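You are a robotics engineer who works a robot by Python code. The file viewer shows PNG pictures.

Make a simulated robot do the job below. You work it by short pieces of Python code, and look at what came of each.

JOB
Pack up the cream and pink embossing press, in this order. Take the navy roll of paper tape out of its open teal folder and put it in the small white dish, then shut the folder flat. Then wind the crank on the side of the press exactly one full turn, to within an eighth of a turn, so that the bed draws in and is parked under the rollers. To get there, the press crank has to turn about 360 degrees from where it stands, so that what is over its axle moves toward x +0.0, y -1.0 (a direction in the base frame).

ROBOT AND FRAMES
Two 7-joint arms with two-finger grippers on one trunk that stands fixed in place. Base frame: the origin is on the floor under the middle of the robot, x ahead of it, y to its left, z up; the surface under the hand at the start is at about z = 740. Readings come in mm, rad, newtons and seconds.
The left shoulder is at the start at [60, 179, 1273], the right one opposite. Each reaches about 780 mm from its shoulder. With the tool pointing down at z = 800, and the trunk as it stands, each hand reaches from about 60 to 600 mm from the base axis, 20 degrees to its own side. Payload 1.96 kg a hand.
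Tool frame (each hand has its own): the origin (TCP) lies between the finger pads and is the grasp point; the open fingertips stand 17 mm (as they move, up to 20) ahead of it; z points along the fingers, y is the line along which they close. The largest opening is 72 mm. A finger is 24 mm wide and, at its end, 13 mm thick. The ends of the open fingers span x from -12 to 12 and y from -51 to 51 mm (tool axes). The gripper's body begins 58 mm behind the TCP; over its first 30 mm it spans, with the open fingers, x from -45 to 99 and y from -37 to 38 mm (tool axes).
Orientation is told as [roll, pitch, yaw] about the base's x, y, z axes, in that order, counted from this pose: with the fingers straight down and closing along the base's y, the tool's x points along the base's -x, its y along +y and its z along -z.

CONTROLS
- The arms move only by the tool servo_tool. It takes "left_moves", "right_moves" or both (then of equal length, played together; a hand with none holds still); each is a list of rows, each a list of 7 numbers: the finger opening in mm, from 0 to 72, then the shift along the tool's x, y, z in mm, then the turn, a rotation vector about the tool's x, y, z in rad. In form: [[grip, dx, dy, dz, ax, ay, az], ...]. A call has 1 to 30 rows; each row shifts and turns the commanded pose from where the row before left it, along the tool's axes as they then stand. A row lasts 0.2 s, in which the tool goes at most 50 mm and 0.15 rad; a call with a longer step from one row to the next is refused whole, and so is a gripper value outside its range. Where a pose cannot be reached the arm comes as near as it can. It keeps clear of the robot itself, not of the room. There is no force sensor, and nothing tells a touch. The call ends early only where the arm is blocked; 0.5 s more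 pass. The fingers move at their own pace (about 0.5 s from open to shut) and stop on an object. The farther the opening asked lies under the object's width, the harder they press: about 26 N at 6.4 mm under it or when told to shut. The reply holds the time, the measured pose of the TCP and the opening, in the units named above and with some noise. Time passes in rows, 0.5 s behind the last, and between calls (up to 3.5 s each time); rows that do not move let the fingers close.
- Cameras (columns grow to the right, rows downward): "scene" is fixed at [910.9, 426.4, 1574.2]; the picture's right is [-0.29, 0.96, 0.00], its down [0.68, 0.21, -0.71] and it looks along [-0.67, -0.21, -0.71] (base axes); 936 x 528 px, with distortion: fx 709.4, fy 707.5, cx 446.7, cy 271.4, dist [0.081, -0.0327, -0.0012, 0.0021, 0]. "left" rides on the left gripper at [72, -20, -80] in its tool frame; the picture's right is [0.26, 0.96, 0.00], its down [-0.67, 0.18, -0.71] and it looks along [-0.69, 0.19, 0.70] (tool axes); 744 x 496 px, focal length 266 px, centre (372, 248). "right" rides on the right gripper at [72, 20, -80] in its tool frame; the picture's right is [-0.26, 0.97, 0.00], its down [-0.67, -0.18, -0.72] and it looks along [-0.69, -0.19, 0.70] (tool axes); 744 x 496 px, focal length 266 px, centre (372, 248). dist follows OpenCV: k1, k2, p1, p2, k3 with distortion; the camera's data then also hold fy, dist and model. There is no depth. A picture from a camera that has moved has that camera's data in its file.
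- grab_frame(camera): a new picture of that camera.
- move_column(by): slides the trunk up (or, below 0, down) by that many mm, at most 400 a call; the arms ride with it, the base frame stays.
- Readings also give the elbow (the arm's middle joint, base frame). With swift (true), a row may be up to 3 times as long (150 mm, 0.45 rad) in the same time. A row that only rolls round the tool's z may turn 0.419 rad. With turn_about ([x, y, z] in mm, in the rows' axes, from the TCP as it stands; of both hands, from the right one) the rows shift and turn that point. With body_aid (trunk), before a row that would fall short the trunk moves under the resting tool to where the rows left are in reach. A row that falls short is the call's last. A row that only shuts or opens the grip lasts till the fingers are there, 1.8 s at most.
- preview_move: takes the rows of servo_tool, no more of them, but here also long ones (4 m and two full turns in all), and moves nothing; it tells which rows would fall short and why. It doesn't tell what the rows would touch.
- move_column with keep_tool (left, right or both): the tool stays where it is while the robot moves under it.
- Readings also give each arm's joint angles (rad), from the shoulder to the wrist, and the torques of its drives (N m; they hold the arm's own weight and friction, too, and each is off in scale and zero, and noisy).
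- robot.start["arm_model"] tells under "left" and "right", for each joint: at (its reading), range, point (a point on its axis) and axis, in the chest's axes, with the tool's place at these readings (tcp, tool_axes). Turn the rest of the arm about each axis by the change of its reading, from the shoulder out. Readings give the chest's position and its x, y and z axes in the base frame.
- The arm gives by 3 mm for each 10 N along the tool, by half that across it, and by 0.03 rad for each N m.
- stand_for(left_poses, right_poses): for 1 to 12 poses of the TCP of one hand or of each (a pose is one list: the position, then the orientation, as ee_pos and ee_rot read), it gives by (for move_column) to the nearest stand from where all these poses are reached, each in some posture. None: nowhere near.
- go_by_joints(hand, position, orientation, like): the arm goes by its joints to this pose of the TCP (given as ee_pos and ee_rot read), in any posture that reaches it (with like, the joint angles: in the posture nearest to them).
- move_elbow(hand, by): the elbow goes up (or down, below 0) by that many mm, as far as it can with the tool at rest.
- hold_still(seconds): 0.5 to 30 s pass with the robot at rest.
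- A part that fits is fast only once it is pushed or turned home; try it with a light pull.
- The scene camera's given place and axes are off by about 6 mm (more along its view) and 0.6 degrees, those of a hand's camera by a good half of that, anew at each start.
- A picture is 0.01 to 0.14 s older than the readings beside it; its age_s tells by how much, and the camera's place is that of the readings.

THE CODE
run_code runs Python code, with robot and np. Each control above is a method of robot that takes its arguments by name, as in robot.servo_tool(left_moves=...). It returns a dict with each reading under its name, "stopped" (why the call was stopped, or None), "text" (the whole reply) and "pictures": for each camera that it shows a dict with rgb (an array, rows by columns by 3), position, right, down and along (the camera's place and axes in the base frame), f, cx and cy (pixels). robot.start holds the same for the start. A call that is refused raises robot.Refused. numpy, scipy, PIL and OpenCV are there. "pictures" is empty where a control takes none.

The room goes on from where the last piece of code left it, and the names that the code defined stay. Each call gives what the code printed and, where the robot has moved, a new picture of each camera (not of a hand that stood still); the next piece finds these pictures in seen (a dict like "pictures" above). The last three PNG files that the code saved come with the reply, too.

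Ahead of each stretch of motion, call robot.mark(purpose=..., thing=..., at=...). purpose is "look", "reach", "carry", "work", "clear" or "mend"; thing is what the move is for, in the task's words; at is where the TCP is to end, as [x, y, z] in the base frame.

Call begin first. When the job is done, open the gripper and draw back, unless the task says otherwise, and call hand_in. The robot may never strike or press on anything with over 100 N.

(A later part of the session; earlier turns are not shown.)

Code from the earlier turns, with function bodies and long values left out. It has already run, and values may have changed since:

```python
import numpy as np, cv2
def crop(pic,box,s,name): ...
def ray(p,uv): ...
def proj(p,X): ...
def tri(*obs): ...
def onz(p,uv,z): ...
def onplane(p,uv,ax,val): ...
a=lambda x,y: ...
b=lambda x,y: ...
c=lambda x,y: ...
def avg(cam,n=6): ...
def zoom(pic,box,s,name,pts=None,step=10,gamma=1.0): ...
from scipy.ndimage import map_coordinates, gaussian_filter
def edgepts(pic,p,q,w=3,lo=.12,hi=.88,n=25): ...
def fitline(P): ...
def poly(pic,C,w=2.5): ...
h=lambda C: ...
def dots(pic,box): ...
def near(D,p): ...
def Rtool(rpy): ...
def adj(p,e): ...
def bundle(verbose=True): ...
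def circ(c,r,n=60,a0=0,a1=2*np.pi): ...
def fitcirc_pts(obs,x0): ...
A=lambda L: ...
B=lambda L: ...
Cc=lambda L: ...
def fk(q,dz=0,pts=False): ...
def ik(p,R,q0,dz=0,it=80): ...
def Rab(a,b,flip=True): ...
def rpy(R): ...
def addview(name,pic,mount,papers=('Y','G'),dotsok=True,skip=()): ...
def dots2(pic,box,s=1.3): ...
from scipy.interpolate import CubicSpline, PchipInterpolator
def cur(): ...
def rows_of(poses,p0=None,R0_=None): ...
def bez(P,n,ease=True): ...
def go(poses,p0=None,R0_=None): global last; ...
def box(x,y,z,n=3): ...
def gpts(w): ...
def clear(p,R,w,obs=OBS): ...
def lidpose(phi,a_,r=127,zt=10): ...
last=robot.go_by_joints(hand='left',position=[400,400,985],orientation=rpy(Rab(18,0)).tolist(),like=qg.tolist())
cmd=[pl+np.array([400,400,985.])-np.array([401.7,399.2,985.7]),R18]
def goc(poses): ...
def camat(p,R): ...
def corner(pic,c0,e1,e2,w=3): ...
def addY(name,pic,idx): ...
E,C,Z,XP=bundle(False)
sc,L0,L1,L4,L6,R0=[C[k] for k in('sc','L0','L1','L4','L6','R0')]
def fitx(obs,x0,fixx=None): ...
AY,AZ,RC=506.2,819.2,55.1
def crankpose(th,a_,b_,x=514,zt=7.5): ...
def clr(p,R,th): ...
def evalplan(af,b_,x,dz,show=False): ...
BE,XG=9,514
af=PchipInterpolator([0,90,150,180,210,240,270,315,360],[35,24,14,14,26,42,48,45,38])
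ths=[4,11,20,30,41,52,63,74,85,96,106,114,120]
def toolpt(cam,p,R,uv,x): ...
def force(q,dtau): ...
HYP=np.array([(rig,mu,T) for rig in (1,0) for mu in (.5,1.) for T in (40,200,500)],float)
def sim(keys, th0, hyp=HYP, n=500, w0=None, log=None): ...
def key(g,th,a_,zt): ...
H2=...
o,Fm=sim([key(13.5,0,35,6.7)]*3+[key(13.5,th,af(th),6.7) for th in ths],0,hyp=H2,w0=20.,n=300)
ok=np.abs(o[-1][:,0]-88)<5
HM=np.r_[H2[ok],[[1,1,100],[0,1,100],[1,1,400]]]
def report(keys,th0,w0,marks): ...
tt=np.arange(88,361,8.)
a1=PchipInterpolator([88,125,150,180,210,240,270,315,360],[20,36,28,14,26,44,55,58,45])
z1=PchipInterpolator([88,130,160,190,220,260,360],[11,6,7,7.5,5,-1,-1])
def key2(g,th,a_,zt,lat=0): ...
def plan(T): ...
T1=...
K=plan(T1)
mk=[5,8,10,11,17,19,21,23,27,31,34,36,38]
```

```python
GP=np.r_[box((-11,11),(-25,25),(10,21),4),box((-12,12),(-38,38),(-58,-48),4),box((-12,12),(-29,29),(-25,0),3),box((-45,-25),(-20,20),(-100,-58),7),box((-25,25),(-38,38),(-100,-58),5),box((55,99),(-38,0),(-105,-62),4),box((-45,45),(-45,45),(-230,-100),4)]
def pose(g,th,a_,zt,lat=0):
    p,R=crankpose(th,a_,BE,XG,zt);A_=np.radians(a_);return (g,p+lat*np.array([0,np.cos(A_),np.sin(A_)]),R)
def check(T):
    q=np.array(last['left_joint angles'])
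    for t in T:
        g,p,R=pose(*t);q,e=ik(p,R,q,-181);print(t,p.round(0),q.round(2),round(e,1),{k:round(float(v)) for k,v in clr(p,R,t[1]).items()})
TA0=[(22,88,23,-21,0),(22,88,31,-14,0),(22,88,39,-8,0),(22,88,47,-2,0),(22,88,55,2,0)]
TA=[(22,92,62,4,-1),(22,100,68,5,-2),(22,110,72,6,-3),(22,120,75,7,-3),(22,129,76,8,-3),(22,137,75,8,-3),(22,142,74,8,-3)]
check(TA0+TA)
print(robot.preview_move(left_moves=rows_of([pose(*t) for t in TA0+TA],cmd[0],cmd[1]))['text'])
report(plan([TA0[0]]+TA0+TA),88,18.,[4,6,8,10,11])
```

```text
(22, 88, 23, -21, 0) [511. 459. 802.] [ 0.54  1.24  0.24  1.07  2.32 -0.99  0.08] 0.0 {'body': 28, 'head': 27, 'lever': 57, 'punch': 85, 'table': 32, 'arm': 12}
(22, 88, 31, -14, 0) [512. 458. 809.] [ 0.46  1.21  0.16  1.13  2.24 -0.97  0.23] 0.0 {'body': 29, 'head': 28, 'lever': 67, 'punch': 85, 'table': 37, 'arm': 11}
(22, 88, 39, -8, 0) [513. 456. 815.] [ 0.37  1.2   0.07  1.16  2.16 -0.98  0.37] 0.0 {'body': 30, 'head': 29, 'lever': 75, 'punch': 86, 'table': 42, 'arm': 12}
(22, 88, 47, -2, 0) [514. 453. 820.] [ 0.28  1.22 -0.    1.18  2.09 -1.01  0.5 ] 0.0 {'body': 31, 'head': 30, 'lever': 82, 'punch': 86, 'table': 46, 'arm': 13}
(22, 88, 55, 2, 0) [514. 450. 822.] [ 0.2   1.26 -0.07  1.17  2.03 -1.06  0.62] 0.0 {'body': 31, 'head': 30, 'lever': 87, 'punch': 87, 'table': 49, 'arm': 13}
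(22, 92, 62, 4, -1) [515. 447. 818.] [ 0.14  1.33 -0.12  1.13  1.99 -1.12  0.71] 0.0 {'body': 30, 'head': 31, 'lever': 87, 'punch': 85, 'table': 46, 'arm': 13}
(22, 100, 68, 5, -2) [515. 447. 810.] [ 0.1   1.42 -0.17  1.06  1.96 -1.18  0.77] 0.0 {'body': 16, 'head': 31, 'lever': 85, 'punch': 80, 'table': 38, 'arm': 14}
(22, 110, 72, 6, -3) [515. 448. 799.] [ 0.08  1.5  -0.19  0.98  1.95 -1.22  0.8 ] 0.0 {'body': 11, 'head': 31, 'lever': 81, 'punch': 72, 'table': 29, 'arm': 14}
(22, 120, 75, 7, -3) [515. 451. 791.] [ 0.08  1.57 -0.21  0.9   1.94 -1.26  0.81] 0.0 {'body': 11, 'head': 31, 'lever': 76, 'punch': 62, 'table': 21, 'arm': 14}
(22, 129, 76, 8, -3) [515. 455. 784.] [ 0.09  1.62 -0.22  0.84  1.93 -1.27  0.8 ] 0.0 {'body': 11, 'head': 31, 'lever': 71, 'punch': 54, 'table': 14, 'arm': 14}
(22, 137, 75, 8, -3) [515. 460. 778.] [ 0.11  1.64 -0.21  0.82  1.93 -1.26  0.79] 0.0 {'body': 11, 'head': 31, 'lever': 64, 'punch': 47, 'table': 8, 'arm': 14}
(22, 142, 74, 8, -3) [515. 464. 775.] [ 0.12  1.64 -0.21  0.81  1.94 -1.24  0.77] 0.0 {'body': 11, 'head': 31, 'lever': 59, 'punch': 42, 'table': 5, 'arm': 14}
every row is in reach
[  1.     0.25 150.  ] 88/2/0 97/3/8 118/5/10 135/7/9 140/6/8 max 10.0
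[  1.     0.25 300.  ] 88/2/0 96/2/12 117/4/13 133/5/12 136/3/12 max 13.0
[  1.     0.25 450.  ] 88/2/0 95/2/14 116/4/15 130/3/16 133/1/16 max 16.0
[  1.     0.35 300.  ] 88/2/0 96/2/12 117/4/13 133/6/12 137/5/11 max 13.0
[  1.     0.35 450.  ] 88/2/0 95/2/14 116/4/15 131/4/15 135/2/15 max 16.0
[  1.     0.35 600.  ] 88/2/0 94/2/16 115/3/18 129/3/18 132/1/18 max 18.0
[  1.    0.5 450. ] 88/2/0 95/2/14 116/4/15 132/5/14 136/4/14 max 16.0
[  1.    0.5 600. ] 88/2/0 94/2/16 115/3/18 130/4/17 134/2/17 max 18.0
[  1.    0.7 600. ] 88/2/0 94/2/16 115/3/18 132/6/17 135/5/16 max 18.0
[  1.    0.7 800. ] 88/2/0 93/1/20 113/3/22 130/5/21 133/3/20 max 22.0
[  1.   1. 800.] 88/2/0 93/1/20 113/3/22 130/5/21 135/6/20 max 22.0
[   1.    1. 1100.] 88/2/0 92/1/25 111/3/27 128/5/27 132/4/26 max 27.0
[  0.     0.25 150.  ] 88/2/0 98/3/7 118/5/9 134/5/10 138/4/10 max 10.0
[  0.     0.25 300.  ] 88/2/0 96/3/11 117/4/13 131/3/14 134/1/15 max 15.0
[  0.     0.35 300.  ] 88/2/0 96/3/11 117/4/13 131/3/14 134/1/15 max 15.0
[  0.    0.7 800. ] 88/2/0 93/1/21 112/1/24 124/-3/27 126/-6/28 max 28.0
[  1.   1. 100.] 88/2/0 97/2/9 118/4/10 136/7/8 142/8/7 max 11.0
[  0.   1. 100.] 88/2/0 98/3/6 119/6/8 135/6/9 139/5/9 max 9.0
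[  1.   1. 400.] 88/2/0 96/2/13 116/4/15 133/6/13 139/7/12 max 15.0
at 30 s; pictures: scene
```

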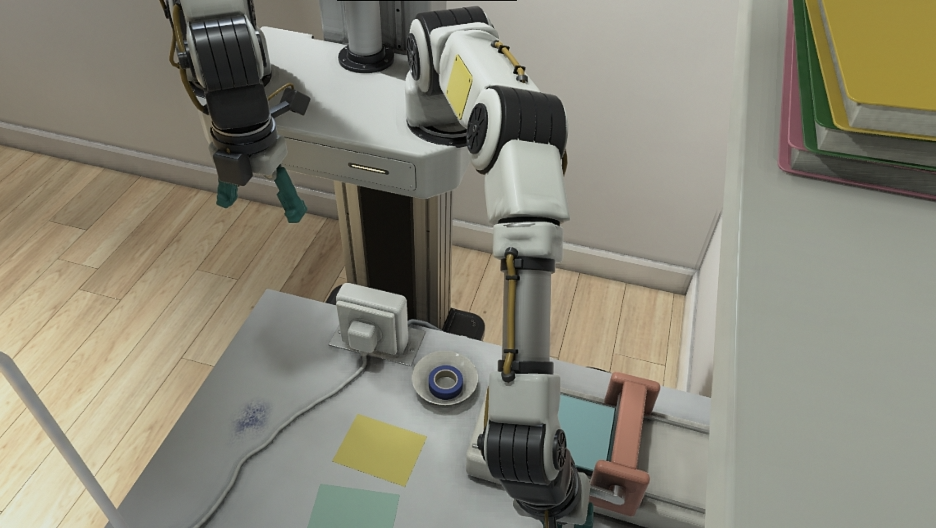

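```python
def handle_now(guess_th,tag='a.png',n=4):
    pic=avg('left',n);cam=adj(pic,E['left'])
    g=pic['rgb'].astype(float).mean(2);best=None
    tt=np.linspace(0,2*np.pi,48,endpoint=False)
    def ring(y,z,r): return proj(cam,np.c_[np.full(48,529.3),y+r*np.cos(tt),z+r*np.sin(tt)])
    im=pic['rgb'].astype(float)
    def samp(uv): return np.stack([map_coordinates(im[...,k],[uv[:,1],uv[:,0]],order=1,mode='nearest') for k in range(3)],1)
    for th in np.arange(guess_th-35,guess_th+20,.5):
        for R_ in np.arange(53,58.1,.5):
            t=np.radians(th);y,z=AY-R_*np.sin(t),AZ+R_*np.cos(t);i_=samp(ring(y,z,8.6));o_=samp(ring(y,z,10.1))
            s=np.minimum(np.linalg.norm(i_-o_,axis=1),40).mean()-2*i_.std(0).mean()-abs(i_[:,0]-i_[:,1]).mean()
            if best is None or s>best[0]: best=(s,th,R_,y,z)
    p,R=cur();print('score %.1f theta %.1f R %.1f'%best[:3],'in tool',(R.T@(np.array([514,*best[3:]])-p)).round(1))
    zoom(cam,(200,90,540,370),4,tag,pts=np.r_[ring(best[3],best[4],9.4)[::3],proj(cam,[[486,AY,AZ]])],gamma=.7);return best
robot.mark(purpose='mend',thing='press crank',at=pose(*TA0[-1])[1].round().tolist())
goc([pose(*t) for t in TA0]);tq0=np.array(last['left_joint torques'])
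b0=handle_now(88,'b.png')
if abs(b0[1]-88)<6:
    robot.mark(purpose='work',thing='press crank',at=crankpose(360,60,BE,XG,0)[0].round().tolist())
    goc([pose(*t) for t in TA]);b1=handle_now(135)
```

```text
time: 31.9
left_ee_pos: [515.5, 449.1, 822.2]
left_ee_rot: [-0.968, -0.087, -3.012]
left_width: 22.3
left_joint angles: [0.18, 1.258, -0.096, 1.18, 2.053, -1.052, 0.625]
left_joint torques: [-0.16, -16.46, -2.15, -3.22, -0.77, -0.87, 0.02]
left_elbow: [322.4, 227.9, 1144.1]
right_ee_pos: [339.1, 24.8, 1017.2]
right_ee_rot: [-0.002, 0.003, 0.0]
right_width: 71.9
right_joint angles: [-0.485, 0.127, 0.152, 2.063, -0.024, 0.955, 0.651]
right_joint torques: [-0.07, -7.95, 0.55, -4.74, 0.05, 0.03, -0.02]
right_elbow: [119.2, -140.0, 1358.8]
left joints allow a turn about the tool's z of: [3.665, -2.618]
trunk travel left (down, up): [-638.0, 352.0]
chest position: [1.8, 1.1, 1094.6]
chest axes: [[1.0, 0.0001, -0.0021], [-0.0001, 1.0, -0.0008], [0.0021, 0.0008, 1.0]]
cmd [514.3 449.5 822.3]
score 29.7 theta 90.5 R 56.0 in tool [-1.   2.2  3.1]
time: 33.8
left_ee_pos: [515.6, 464.2, 773.0]
left_ee_rot: [-1.291, -0.046, -2.987]
left_width: 22.3
left_joint angles: [0.113, 1.644, -0.213, 0.806, 1.951, -1.246, 0.771]
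left_joint torques: [0.44, -15.97, -2.4, -3.01, -0.73, -0.65, 0.04]
left_elbow: [326.1, 216.6, 1041.6]
right_ee_pos: [339.0, 24.8, 1017.3]
right_ee_rot: [-0.002, 0.003, 0.0]
right_width: 71.9
right_joint angles: [-0.485, 0.127, 0.152, 2.061, -0.024, 0.955, 0.651]
right_joint torques: [-0.06, -6.98, 0.94, -5.4, 0.0, 0.12, -0.05]
right_elbow: [119.2, -140.0, 1358.8]
left joints allow a turn about the tool's z of: [3.665, -2.269]
trunk travel left (down, up): [-638.0, 352.0]
chest position: [1.5, 1.0, 1094.6]
chest axes: [[1.0, 0.0, -0.0019], [0.0, 1.0, -0.0008], [0.0019, 0.0008, 1.0]]
cmd [515.3 463.9 775.1]
score 27.7 theta 135.5 R 58.0 in tool [-1.6 -5.   0.2]
at 34 s; pictures: scene, left, b.png, a.png
```

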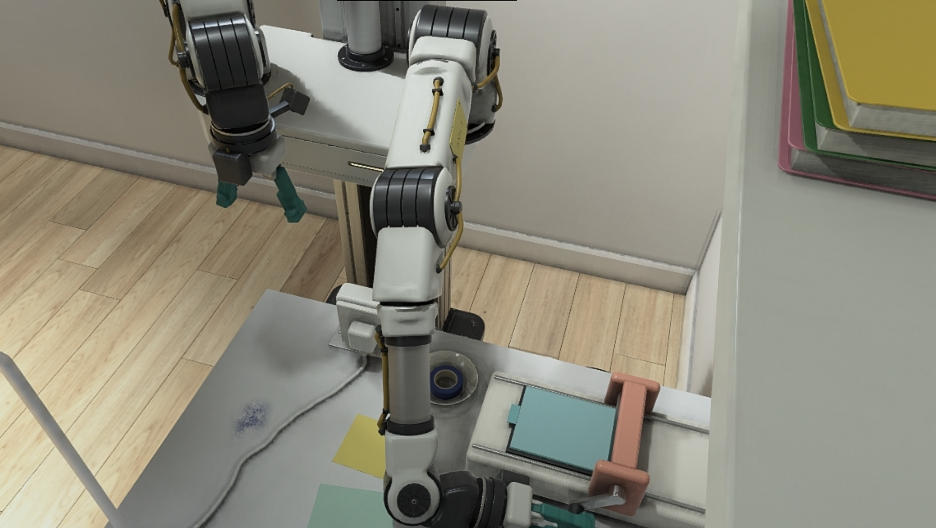

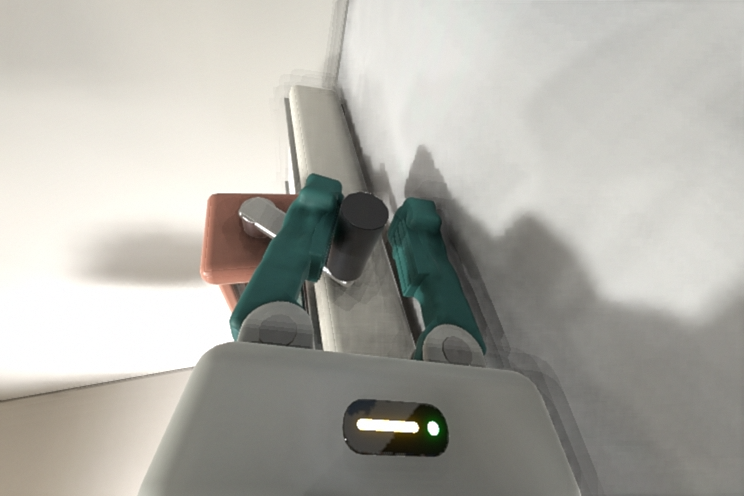

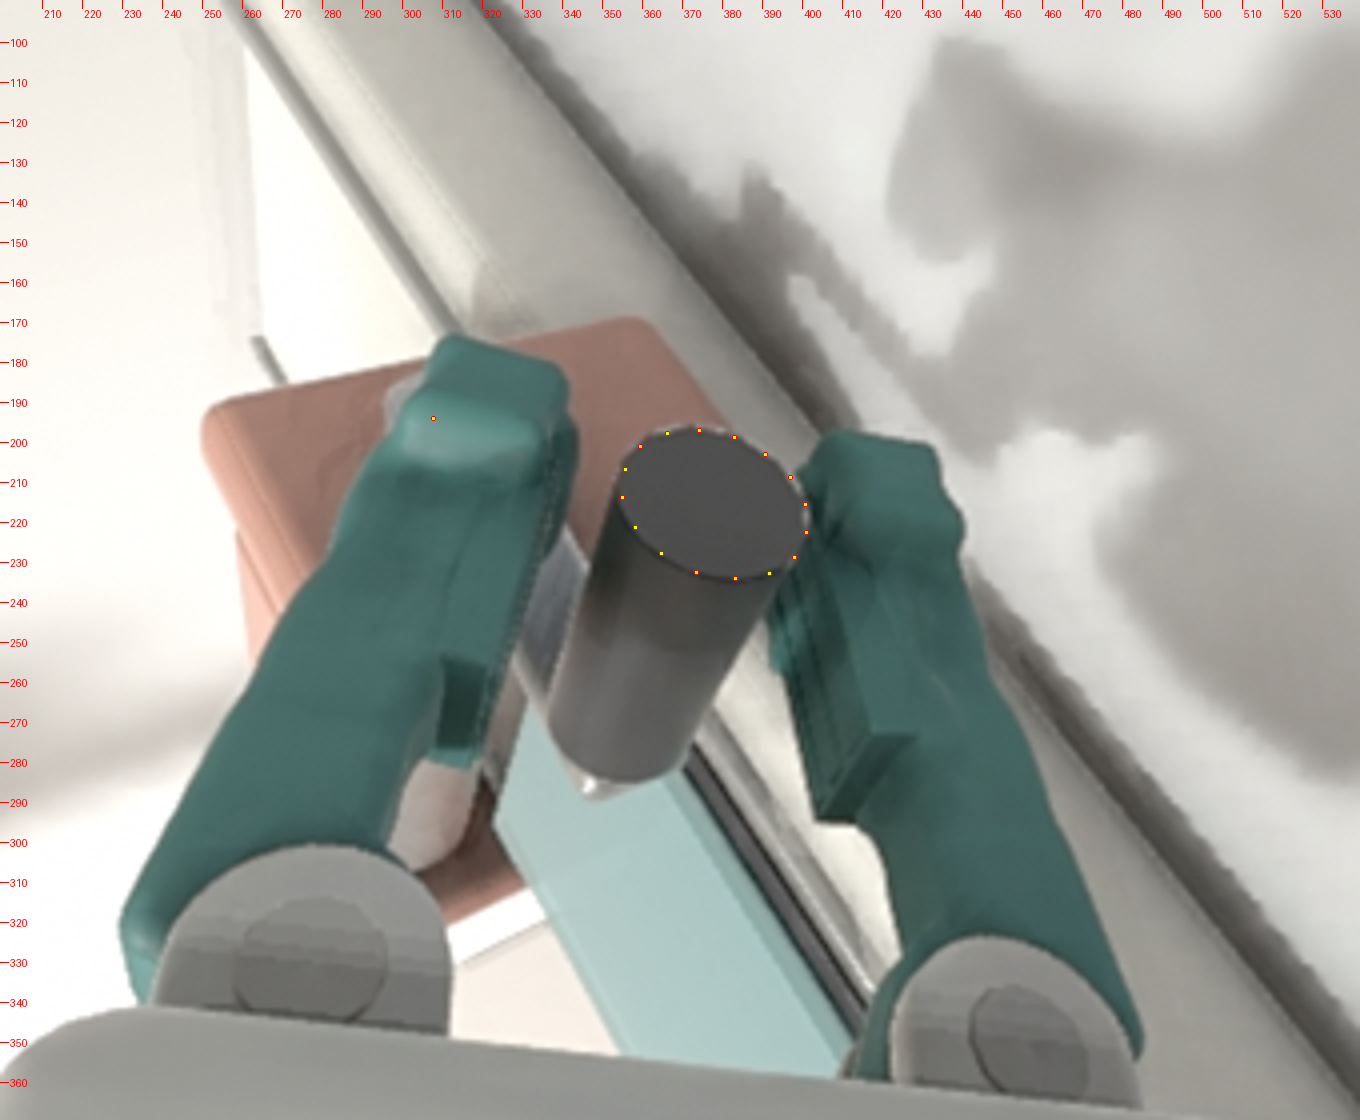

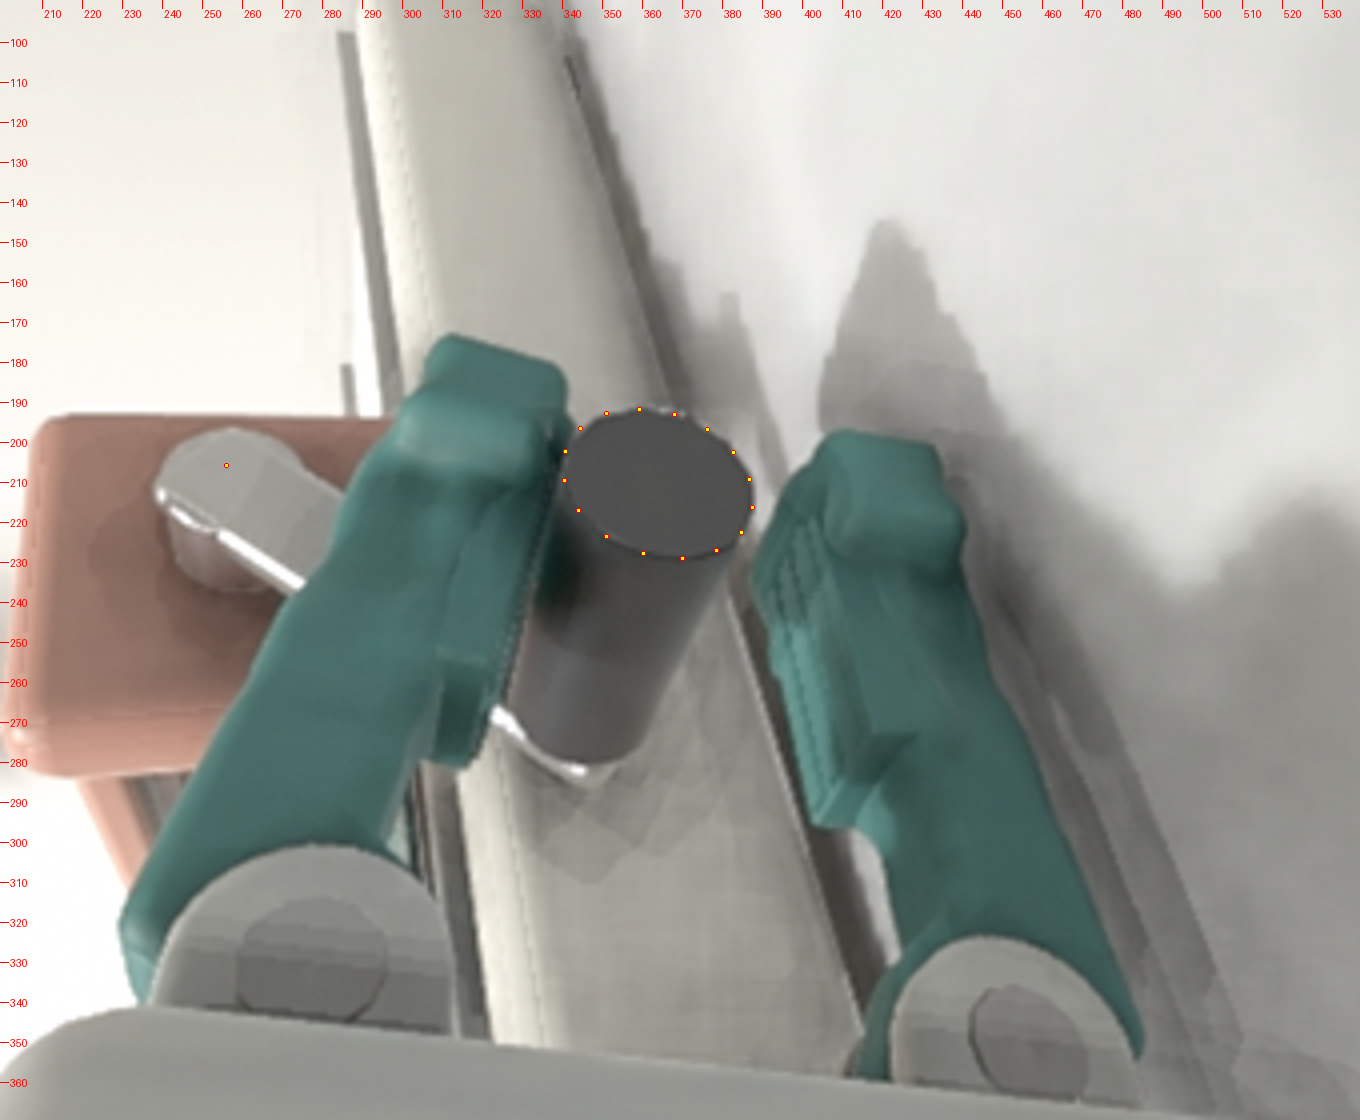

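```python
LH=avg('left',4);L9=adj(LH,E['left'])
hub=fitx([(L9,[(238,211),(241,203),(249,197.7),(258,196.5),(268,199.5),(274,206),(243,217),(251,221.5)])],[486,AY,AZ,9.4],486);print(hub)
hd=fitx([(L9,[(339.7,205),(343,196.5),(351,192),(360,191.3),(372,194),(383,202),(388,213),(385,223),(378,228),(369,229),(355,226),(344,217.5)])],[529,466,778,9.4],529.3);print(hd)
dv=hd[0][1:3]-hub[0][1:3];print('theta',np.degrees(np.arctan2(-dv[0],dv[1])),np.hypot(*dv))
print('table under fingers, by body edge',[onplane(L9,uv,0,466) for uv in ((341,104),(365,175))])
import inspect
src=inspect.getsource(sim) if False else None
def sim(keys,th0,hyp=HYP,n=500,w0=None):
    keys=np.array(keys,float);rig,mu,T=hyp.T;m=len(hyp)
    th=np.full(m,np.radians(th0));d=np.zeros((m,2));w=np.full(m,float(w0 or keys[0,0]));ft=np.zeros((2,m));psi=np.zeros(m);r=9.4;sp=None;out=[];Fm=np.zeros(m)
    for k in range(len(keys)-1):
        for i in range(n):
            g,y,z,a_=keys[k]+(keys[k+1]-keys[k])*(i+1)/n;g=keys[k+1,0];a_=np.radians(a_)
            u=np.array([np.sin(a_),-np.cos(a_)]);nn=np.array([np.cos(a_),np.sin(a_)])
            H=np.c_[AY-RC*np.sin(th),AZ+RC*np.cos(th)];tg=np.c_[-np.cos(th),-np.sin(th)]
            rel=H-[y,z];zt=rel@u-d[:,0];lt=rel@nn-d[:,1];gam=np.radians(12.4-(w-13.3)*.43)
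            ang=np.where(rig>0,th,psi)-a_
            Fz=np.zeros(m);Fl=np.zeros(m);M=np.zeros(m);Nn=np.zeros(m);new=[]
            for j,s in enumerate((1,-1)):
                dist=((w/2+(12-zt)*np.tan(gam))-s*lt)*np.cos(gam);zc=zt+r*np.sin(gam)
                N=18*np.maximum(r-dist,0)*((zc<17)&(zc>-24))
                sl=zt/np.cos(gam)-s*r*ang;new.append(sl)
                if sp is not None: ft[j]-=20*(sl-sp[j])
                ft[j]=np.clip(ft[j],-mu*N,mu*N)
                Fz+=-N*np.sin(gam)+ft[j]*np.cos(gam);Fl+=-s*(N*np.cos(gam)+ft[j]*np.sin(gam));M+=-s*r*ft[j];Nn+=N*np.cos(gam)/2
            sp=new
            F=Fz[:,None]*u+Fl[:,None]*nn;tq=(F*tg).sum(1)*RC+M*rig
            th+=np.sign(tq)*np.maximum(np.abs(tq)-T,0)/RC**2*.012;psi+=M/r**2*.012
            d[:,0]+=.012*(-Fz-d[:,0]/.3);d[:,1]+=.012*(-Fl-d[:,1]/.18)
            w+=np.clip(.03*(Nn-np.clip(7*(w-g),-26,26)),-.04,.04);Fm=np.maximum(Fm,np.hypot(Fz,Fl))
        out.append(np.c_[np.degrees(th),zt,np.hypot(Fz,Fl),w])
    return np.array(out),Fm
HM=np.array([(rig,mu,T) for rig in (1,0) for mu in (.35,.7,1.2) for T in (100,300,600)],float)
o,Fm=sim([key(13.5,0,35,6.7)]*3+[key(13.5,th,af(th),6.7) for th in ths],0,hyp=HM,w0=20.,n=300);print(o[1][0],o[-1][:,0].round())
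TB=[(22,137,67,6,0),(22,136,59,7,0),(22,136,51,9,0),(22,136,43,10,0),(22,136,35,11,0),(22,136,27,12,0),(22,136,19,12,1),(22,138,12,12,2),(22,145,10,11,3),(22,154,10,10,4),(22,165,11,9,4),(22,177,13,8.5,4),(22,189,15,8.5,4),(22,201,19,8,4),
    (22,213,26,8,4),(22,225,34,7,4),(22,237,42,6,4),(22,249,50,5,4),(22,261,57,4,4),(22,273,63,3,4),(22,284,67,3,4),(22,294,70,2,4),(22,302,71,2,4)]
check(TB);report(plan([(22,137,74,6,0)]+TB),136,22.,[7,9,10,11,12,14,18,22])
```

```text
(array([486. , 504.1, 818.9,   8.9]), array([ 0.3, -0.1, -0. ,  0.1, -0. , -0. , -0.3,  0.1]))
(array([529. , 465.7, 777.9,   9.6]), array([-0.1,  0.1,  0.1, -0.1, -0. , -0. , -0. ,  0. ,  0.1, -0.1, -0. , -0. ]))
theta 136.8755140525124 56.174371380550426
table under fingers, by body edge [array([466. , 656. , 742.8]), array([466. , 556.4, 740.9])]
[ 0.          6.55817551  0.47274829 15.4184739 ] [ 94.  87.  81.  99.  91.  85. 103.  97.  90.  95.  85.  78. 119. 118.  78. 119. 118. 116.]
(22, 137, 67, 6, 0) [515. 463. 781.] [ 0.14  1.53 -0.17  0.93  1.97 -1.15  0.74] 0.0 {'body': 11, 'head': 31, 'lever': 58, 'punch': 51, 'table': 9, 'arm': 14}
(22, 136, 59, 7, 0) [515. 462. 783.] [ 0.19  1.44 -0.12  1.01  2.01 -1.08  0.66] 0.0 {'body': 11, 'head': 31, 'lever': 56, 'punch': 57, 'table': 10, 'arm': 14}
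(22, 136, 51, 9, 0) [515. 461. 785.] [ 0.25  1.37 -0.05  1.05  2.06 -1.02  0.56] 0.0 {'body': 13, 'head': 31, 'lever': 54, 'punch': 62, 'table': 12, 'arm': 14}
(22, 136, 43, 10, 0) [516. 461. 787.] [ 0.33  1.32  0.02  1.07  2.13 -0.98  0.44] 0.0 {'body': 21, 'head': 31, 'lever': 51, 'punch': 67, 'table': 13, 'arm': 14}
(22, 136, 35, 11, 0) [516. 462. 788.] [ 0.41  1.29  0.11  1.06  2.2  -0.97  0.29] 0.0 {'body': 29, 'head': 32, 'lever': 49, 'punch': 71, 'table': 16, 'arm': 15}
(22, 136, 27, 12, 0) [516. 463. 790.] [ 0.5   1.29  0.19  1.02  2.29 -0.98  0.14] 0.0 {'body': 33, 'head': 30, 'lever': 46, 'punch': 75, 'table': 19, 'arm': 15}
(22, 136, 19, 12, 1) [516. 465. 791.] [ 0.58  1.31  0.28  0.95  2.37 -1.03 -0.02] 0.0 {'body': 33, 'head': 20, 'lever': 43, 'punch': 78, 'table': 22, 'arm': 15}
(22, 138, 12, 12, 2) [516. 469. 790.] [ 0.64  1.36  0.36  0.85  2.44 -1.09 -0.16] 0.0 {'body': 33, 'head': 13, 'lever': 39, 'punch': 79, 'table': 23, 'arm': 15}
(22, 145, 10, 11, 3) [516. 476. 785.] [ 0.65  1.41  0.38  0.76  2.46 -1.13 -0.22] 0.0 {'body': 33, 'head': 10, 'lever': 32, 'punch': 74, 'table': 19, 'arm': 15}
(22, 154, 10, 10, 4) [516. 484. 780.] [ 0.65  1.45  0.38  0.69  2.46 -1.14 -0.25] 0.0 {'body': 32, 'head': 10, 'lever': 26, 'punch': 69, 'table': 14, 'arm': 14}
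(22, 165, 11, 9, 4) [515. 494. 775.] [ 0.65  1.5   0.37  0.62  2.46 -1.15 -0.27] 0.0 {'body': 32, 'head': 10, 'lever': 20, 'punch': 64, 'table': 9, 'arm': 13}
(22, 177, 13, 8.5, 4) [515. 505. 773.] [ 0.64  1.53  0.35  0.56  2.44 -1.16 -0.28] 0.0 {'body': 30, 'head': 10, 'lever': 17, 'punch': 62, 'table': 6, 'arm': 9}
(22, 189, 15, 8.5, 4) [515. 517. 774.] [ 0.63  1.56  0.34  0.5   2.43 -1.16 -0.29] 0.0 {'body': 30, 'head': 10, 'lever': 18, 'punch': 62, 'table': 6, 'arm': 7}
(22, 201, 19, 8, 4) [515. 527. 777.] [ 0.62  1.55  0.3   0.51  2.4  -1.13 -0.25] 0.0 {'body': 30, 'head': 10, 'lever': 19, 'punch': 64, 'table': 7, 'arm': 7}
(22, 213, 26, 8, 4) [515. 536. 782.] [ 0.59  1.5   0.23  0.62  2.33 -1.06 -0.13] 0.0 {'body': 30, 'head': 10, 'lever': 22, 'punch': 67, 'table': 11, 'arm': 7}
(22, 225, 34, 7, 4) [515. 545. 788.] [ 0.55  1.47  0.13  0.7   2.25 -1.01  0.02] 0.0 {'body': 29, 'head': 10, 'lever': 25, 'punch': 70, 'table': 16, 'arm': 7}
(22, 237, 42, 6, 4) [515. 551. 796.] [ 0.49  1.45  0.04  0.76  2.17 -0.98  0.16] 0.0 {'body': 30, 'head': 10, 'lever': 29, 'punch': 74, 'table': 23, 'arm': 7}
(22, 249, 50, 5, 4) [515. 556. 806.] [ 0.43  1.45 -0.05  0.8   2.09 -0.98  0.3 ] 0.0 {'body': 31, 'head': 9, 'lever': 34, 'punch': 77, 'table': 32, 'arm': 7}
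(22, 261, 57, 4, 4) [515. 559. 816.] [ 0.38  1.45 -0.13  0.82  2.03 -1.    0.41] 0.0 {'body': 31, 'head': 9, 'lever': 40, 'punch': 77, 'table': 43, 'arm': 8}
(22, 273, 63, 3, 4) [514. 560. 827.] [ 0.34  1.46 -0.19  0.84  1.98 -1.02  0.5 ] 0.0 {'body': 31, 'head': 9, 'lever': 46, 'punch': 78, 'table': 55, 'arm': 12}
(22, 284, 67, 3, 4) [514. 558. 837.] [ 0.3   1.45 -0.22  0.87  1.95 -1.05  0.56] 0.0 {'body': 32, 'head': 9, 'lever': 54, 'punch': 81, 'table': 66, 'arm': 14}
(22, 294, 70, 2, 4) [514. 556. 846.] [ 0.28  1.44 -0.25  0.89  1.93 -1.07  0.6 ] 0.0 {'body': 34, 'head': 9, 'lever': 60, 'punch': 84, 'table': 75, 'arm': 14}
(22, 302, 71, 2, 4) [514. 552. 853.] [ 0.26  1.42 -0.26  0.92  1.93 -1.08  0.62] 0.0 {'body': 37, 'head': 10, 'lever': 66, 'punch': 89, 'table': 82, 'arm': 14}
[  1.     0.35 100.  ] 136/11/5 153/8/11 164/7/9 177/7/7 189/8/6 213/7/6 261/4/6 302/2/5 max 12.0
[  1.     0.35 300.  ] 136/11/5 151/7/14 162/6/15 175/6/14 188/7/11 212/7/10 260/4/9 300/2/9 max 17.0
[  1.     0.35 600.  ] 136/11/5 149/6/21 160/5/22 172/4/24 186/5/19 211/6/16 258/3/15 298/3/15 max 25.0
[  1.    0.7 100. ] 136/11/5 153/8/11 164/6/12 176/5/13 189/6/9 213/6/7 261/4/5 302/1/5 max 15.0
[  1.    0.7 300. ] 136/11/6 152/8/13 163/6/14 174/5/17 187/5/17 212/6/12 260/3/9 301/1/9 max 19.0
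[  1.    0.7 600. ] 136/11/6 150/8/17 161/6/18 173/5/20 185/4/24 210/4/21 258/2/17 299/1/14 max 25.0
[  1.    1.2 100. ] 136/11/5 153/8/11 164/6/12 175/5/15 187/4/19 213/5/10 261/3/6 302/1/5 max 19.0
[  1.    1.2 300. ] 136/11/6 152/8/13 163/6/14 174/5/17 186/4/20 211/3/19 260/1/12 301/0/9 max 22.0
[  1.    1.2 600. ] 136/11/6 150/8/17 161/6/18 173/5/20 185/4/24 209/2/27 258/0/21 299/0/15 max 27.0
[  0.     0.35 100.  ] 136/10/5 155/10/6 166/9/5 178/9/5 190/8/5 214/8/5 261/4/5 301/2/5 max 8.0
[  0.     0.35 300.  ] 136/10/5 152/8/13 164/8/10 176/8/9 189/8/9 213/8/9 260/4/9 300/3/10 max 16.0
[  0.     0.35 600.  ] 136/10/5 147/4/24 161/7/18 174/7/16 187/8/15 211/8/14 258/5/15 297/5/16 max 27.0
[  0.    0.7 100. ] 136/10/5 155/10/6 166/9/5 178/9/5 190/8/5 214/8/5 261/4/5 301/2/5 max 8.0
[  0.    0.7 300. ] 136/10/5 152/8/13 164/8/10 176/8/9 189/8/9 213/8/9 260/4/9 300/3/10 max 16.0
[  0.    0.7 600. ] 136/10/5 147/4/24 161/7/18 174/7/16 187/8/15 211/8/14 258/5/15 297/5/16 max 27.0
[  0.    1.2 100. ] 136/10/5 155/10/6 166/9/5 178/9/5 190/8/5 214/8/5 261/4/5 301/2/5 max 8.0
[  0.    1.2 300. ] 136/10/5 152/8/13 164/8/10 176/8/9 189/8/9 213/8/9 260/4/9 300/3/10 max 16.0
[  0.    1.2 600. ] 136/10/5 147/4/24 161/7/18 174/7/16 187/8/15 211/8/14 258/5/15 297/5/16 max 27.0
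at 34 s; pictures: none, as the robot has not moved
```

```python
TB=[(22,138,66.5,5,-1),(22,137,58.5,7,0),(22,137,50.5,9,0),(22,137,42.5,10,0),(22,137,34.5,11,0),(22,137,26.5,11.5,0),(22,137,18.5,11.5,1),(22,139,12,11.5,2),(22,146,10,11,3),(22,155,10,10,4),(22,166,11,9.5,4),(22,177,13,9,4),(22,189,15,9,4),(22,201,19,8.5,4),
    (22,213,26,8,4),(22,225,34,7,4),(22,237,42,6,4),(22,249,50,5,4),(22,261,57,4,4),(22,273,63,3,4),(22,284,67,3,4),(22,294,70,2,4),(22,302,71,2,4)]
ps=[pose(*t) for t in TB]
pv=robot.preview_move(left_moves=rows_of(ps,cmd[0],cmd[1]));print(pv['text'])
if 'every row is in reach' in pv['text']:
    robot.mark(purpose='work',thing='press crank',at=crankpose(360,70,BE,XG,0)[0].round().tolist())
    goc(ps);b2=handle_now(305)
```

```text
every row is in reach
time: 38.9
left_ee_pos: [514.5, 551.3, 852.2]
left_ee_rot: [-1.241, -0.055, -2.996]
left_width: 22.3
left_joint angles: [0.255, 1.414, -0.262, 0.944, 1.923, -1.073, 0.632]
left_joint torques: [-0.14, -18.27, -3.41, -4.17, -0.95, -0.92, 0.03]
left_elbow: [319.4, 257.5, 1105.5]
right_ee_pos: [338.8, 25.0, 1017.3]
right_ee_rot: [-0.002, 0.003, 0.0]
right_width: 71.9
right_joint angles: [-0.487, 0.127, 0.15, 2.063, -0.024, 0.955, 0.651]
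right_joint torques: [-0.17, -7.24, 0.63, -5.12, 0.03, 0.05, -0.03]
right_elbow: [119.2, -140.0, 1358.8]
left joints allow a turn about the tool's z of: [3.665, -2.443]
trunk travel left (down, up): [-638.0, 352.0]
chest position: [1.6, 1.5, 1094.8]
chest axes: [[1.0, 0.0, -0.0019], [0.0, 1.0, -0.0012], [0.0019, 0.0012, 1.0]]
cmd [514.3 552.4 852.8]
score 25.3 theta 301.0 R 54.0 in tool [-0.   4.5  2.9]
at 39 s; pictures: scene, left, a.png
```

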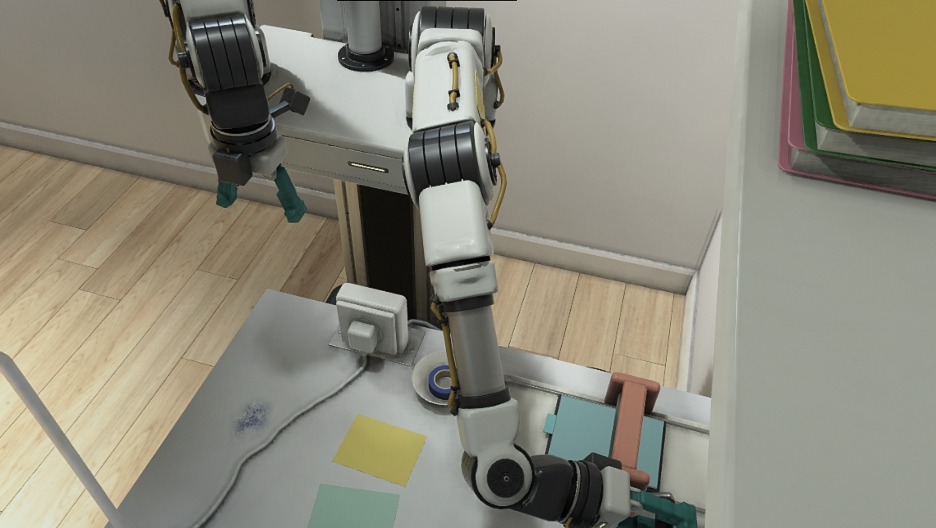

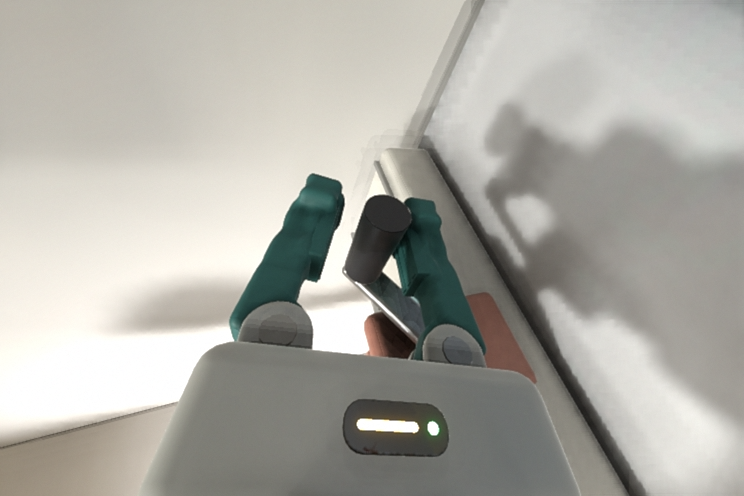

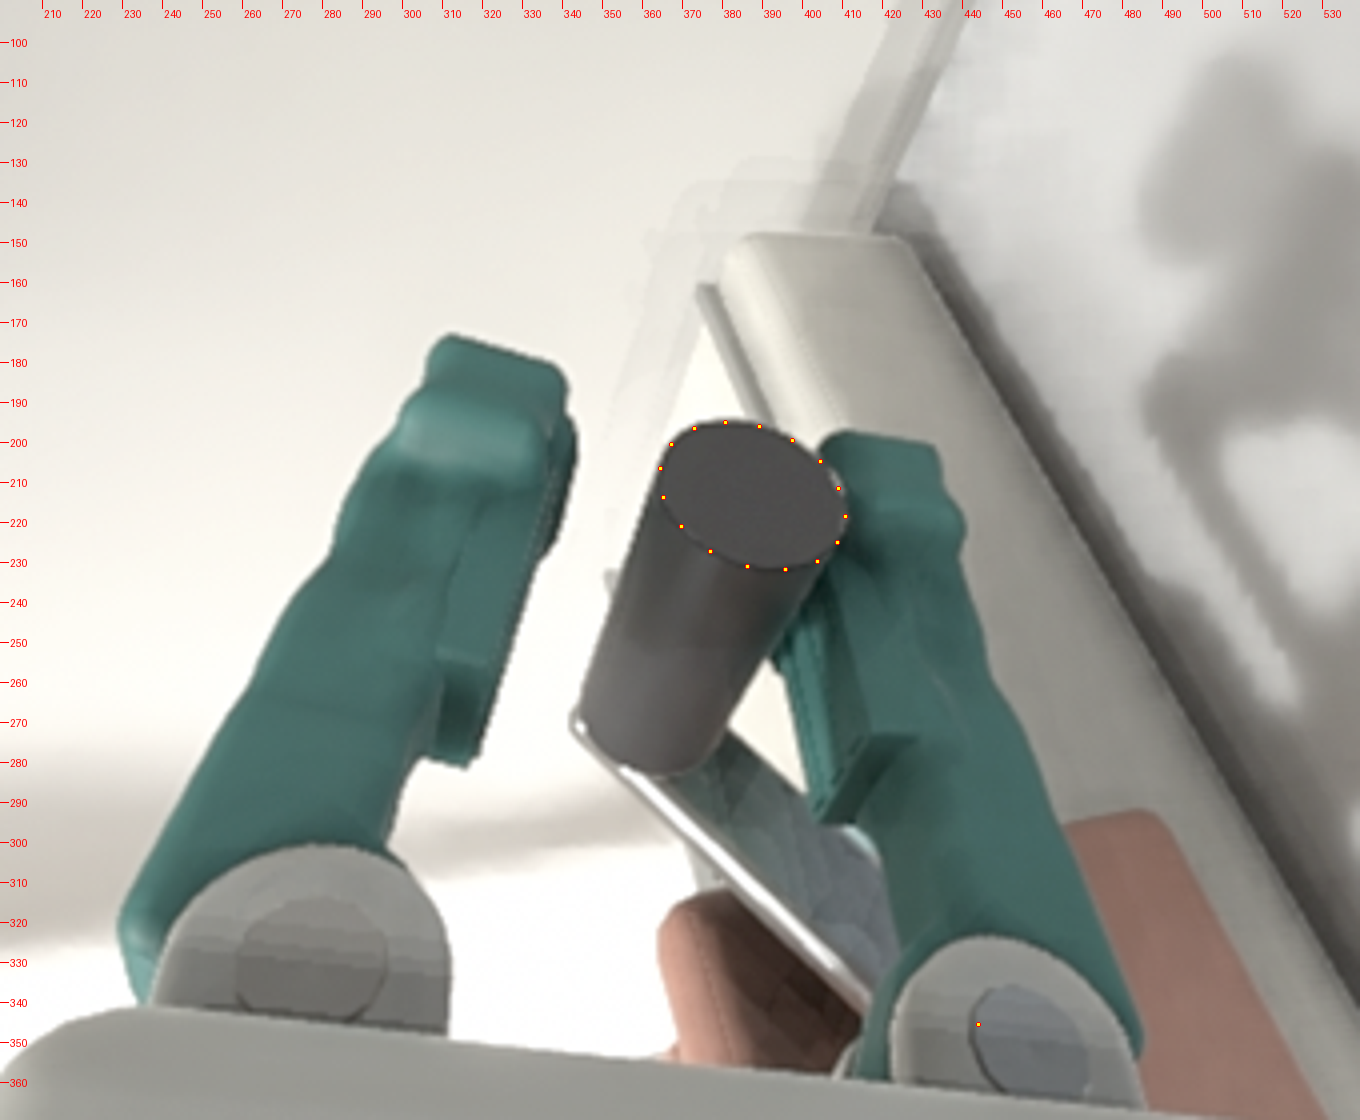

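```python
TC=[(12.5,308,72,1,3),(12.5,316,72,1,2.5),(12.5,325,72,1,2),(12.5,334,72,0.5,1.5),(12.5,343,72,0,1),(12.5,351,72,0,1),(12.5,358,72,0,.5),(12.5,362,72,0,.5)]
report(plan([TB[-1]]+TC),301,22.,[1,3,5,7])
ps=[pose(*t) for t in TC]
pv=robot.preview_move(left_moves=rows_of(ps,cmd[0],cmd[1]));print(pv['text'])
if 'every row is in reach' in pv['text']:
    robot.mark(purpose='work',thing='press crank',at=ps[-1][1].round().tolist())
    goc(ps);b3=handle_now(365)
    scC=avg('scene',3);zoom(dict(sc,rgb=scC['rgb']),(480,350,720,528),6,'b.png',gamma=.8)
```

```text
[  1.     0.35 100.  ] 319/-2/6 335/-2/7 349/0/6 359/2/4 max 31.0
[  1.     0.35 300.  ] 316/0/12 332/1/11 346/3/8 355/4/9 max 31.0
[  1.     0.35 600.  ] 314/1/17 328/3/16 342/5/13 352/6/15 max 31.0
[  1.    0.7 100. ] 317/0/10 336/-3/7 351/-1/7 361/0/4 max 31.0
[  1.    0.7 300. ] 316/1/13 333/-1/10 347/1/9 357/3/9 max 31.0
[  1.    0.7 600. ] 314/1/17 330/1/16 343/3/14 353/5/15 max 31.0
[  1.    1.2 100. ] 317/0/10 336/-3/7 355/-5/7 368/-7/10 max 31.0
[  1.    1.2 300. ] 316/1/13 334/-2/10 349/0/10 358/1/9 max 31.0
[  1.    1.2 600. ] 314/1/17 332/-1/16 345/1/15 355/3/15 max 31.0
[  0.     0.35 100.  ] 319/-2/7 334/-1/8 350/0/6 361/0/4 max 31.0
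[  0.     0.35 300.  ] 316/0/12 331/1/11 347/1/8 359/1/7 max 31.0
[  0.     0.35 600.  ] 313/2/18 327/4/16 343/4/13 354/4/13 max 31.0
[  0.    0.7 100. ] 319/-2/7 334/-1/8 350/-1/6 362/-1/4 max 31.0
[  0.    0.7 300. ] 316/0/12 332/0/11 348/1/8 359/0/7 max 31.0
[  0.    0.7 600. ] 313/2/18 329/3/16 344/3/13 356/3/12 max 31.0
[  0.    1.2 100. ] 319/-2/7 335/-1/8 351/-1/6 362/-1/4 max 31.0
[  0.    1.2 300. ] 316/0/12 332/0/10 348/0/9 360/0/7 max 31.0
[  0.    1.2 600. ] 313/2/18 329/2/16 345/2/13 356/2/12 max 31.0
every row is in reach
time: 40.7
left_ee_pos: [513.9, 504.8, 875.4]
left_ee_rot: [-1.261, -0.051, -2.994]
left_width: 13.2
left_joint angles: [0.15, 1.29, -0.25, 1.133, 1.915, -1.131, 0.712]
left_joint torques: [-0.63, -14.49, -1.45, -2.9, -0.36, -0.52, 0.04]
left_elbow: [323.9, 228.7, 1138.5]
right_ee_pos: [338.8, 24.8, 1017.3]
right_ee_rot: [-0.002, 0.003, 0.0]
right_width: 71.9
right_joint angles: [-0.489, 0.127, 0.15, 2.063, -0.024, 0.955, 0.651]
right_joint torques: [-0.15, -7.29, 0.65, -5.61, -0.01, 0.13, -0.02]
right_elbow: [119.2, -140.0, 1358.8]
left joints allow a turn about the tool's z of: [3.665, -2.443]
trunk travel left (down, up): [-638.0, 352.0]
chest position: [1.3, 1.1, 1094.9]
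chest axes: [[1.0, 0.0001, -0.0016], [-0.0001, 1.0, -0.0008], [0.0016, 0.0008, 1.0]]
cmd [514.  504.4 874.7]
score 22.0 theta 359.0 R 53.5 in tool [0.6 1.9 3. ]
at 41 s; pictures: scene, left, a.png, b.png
```

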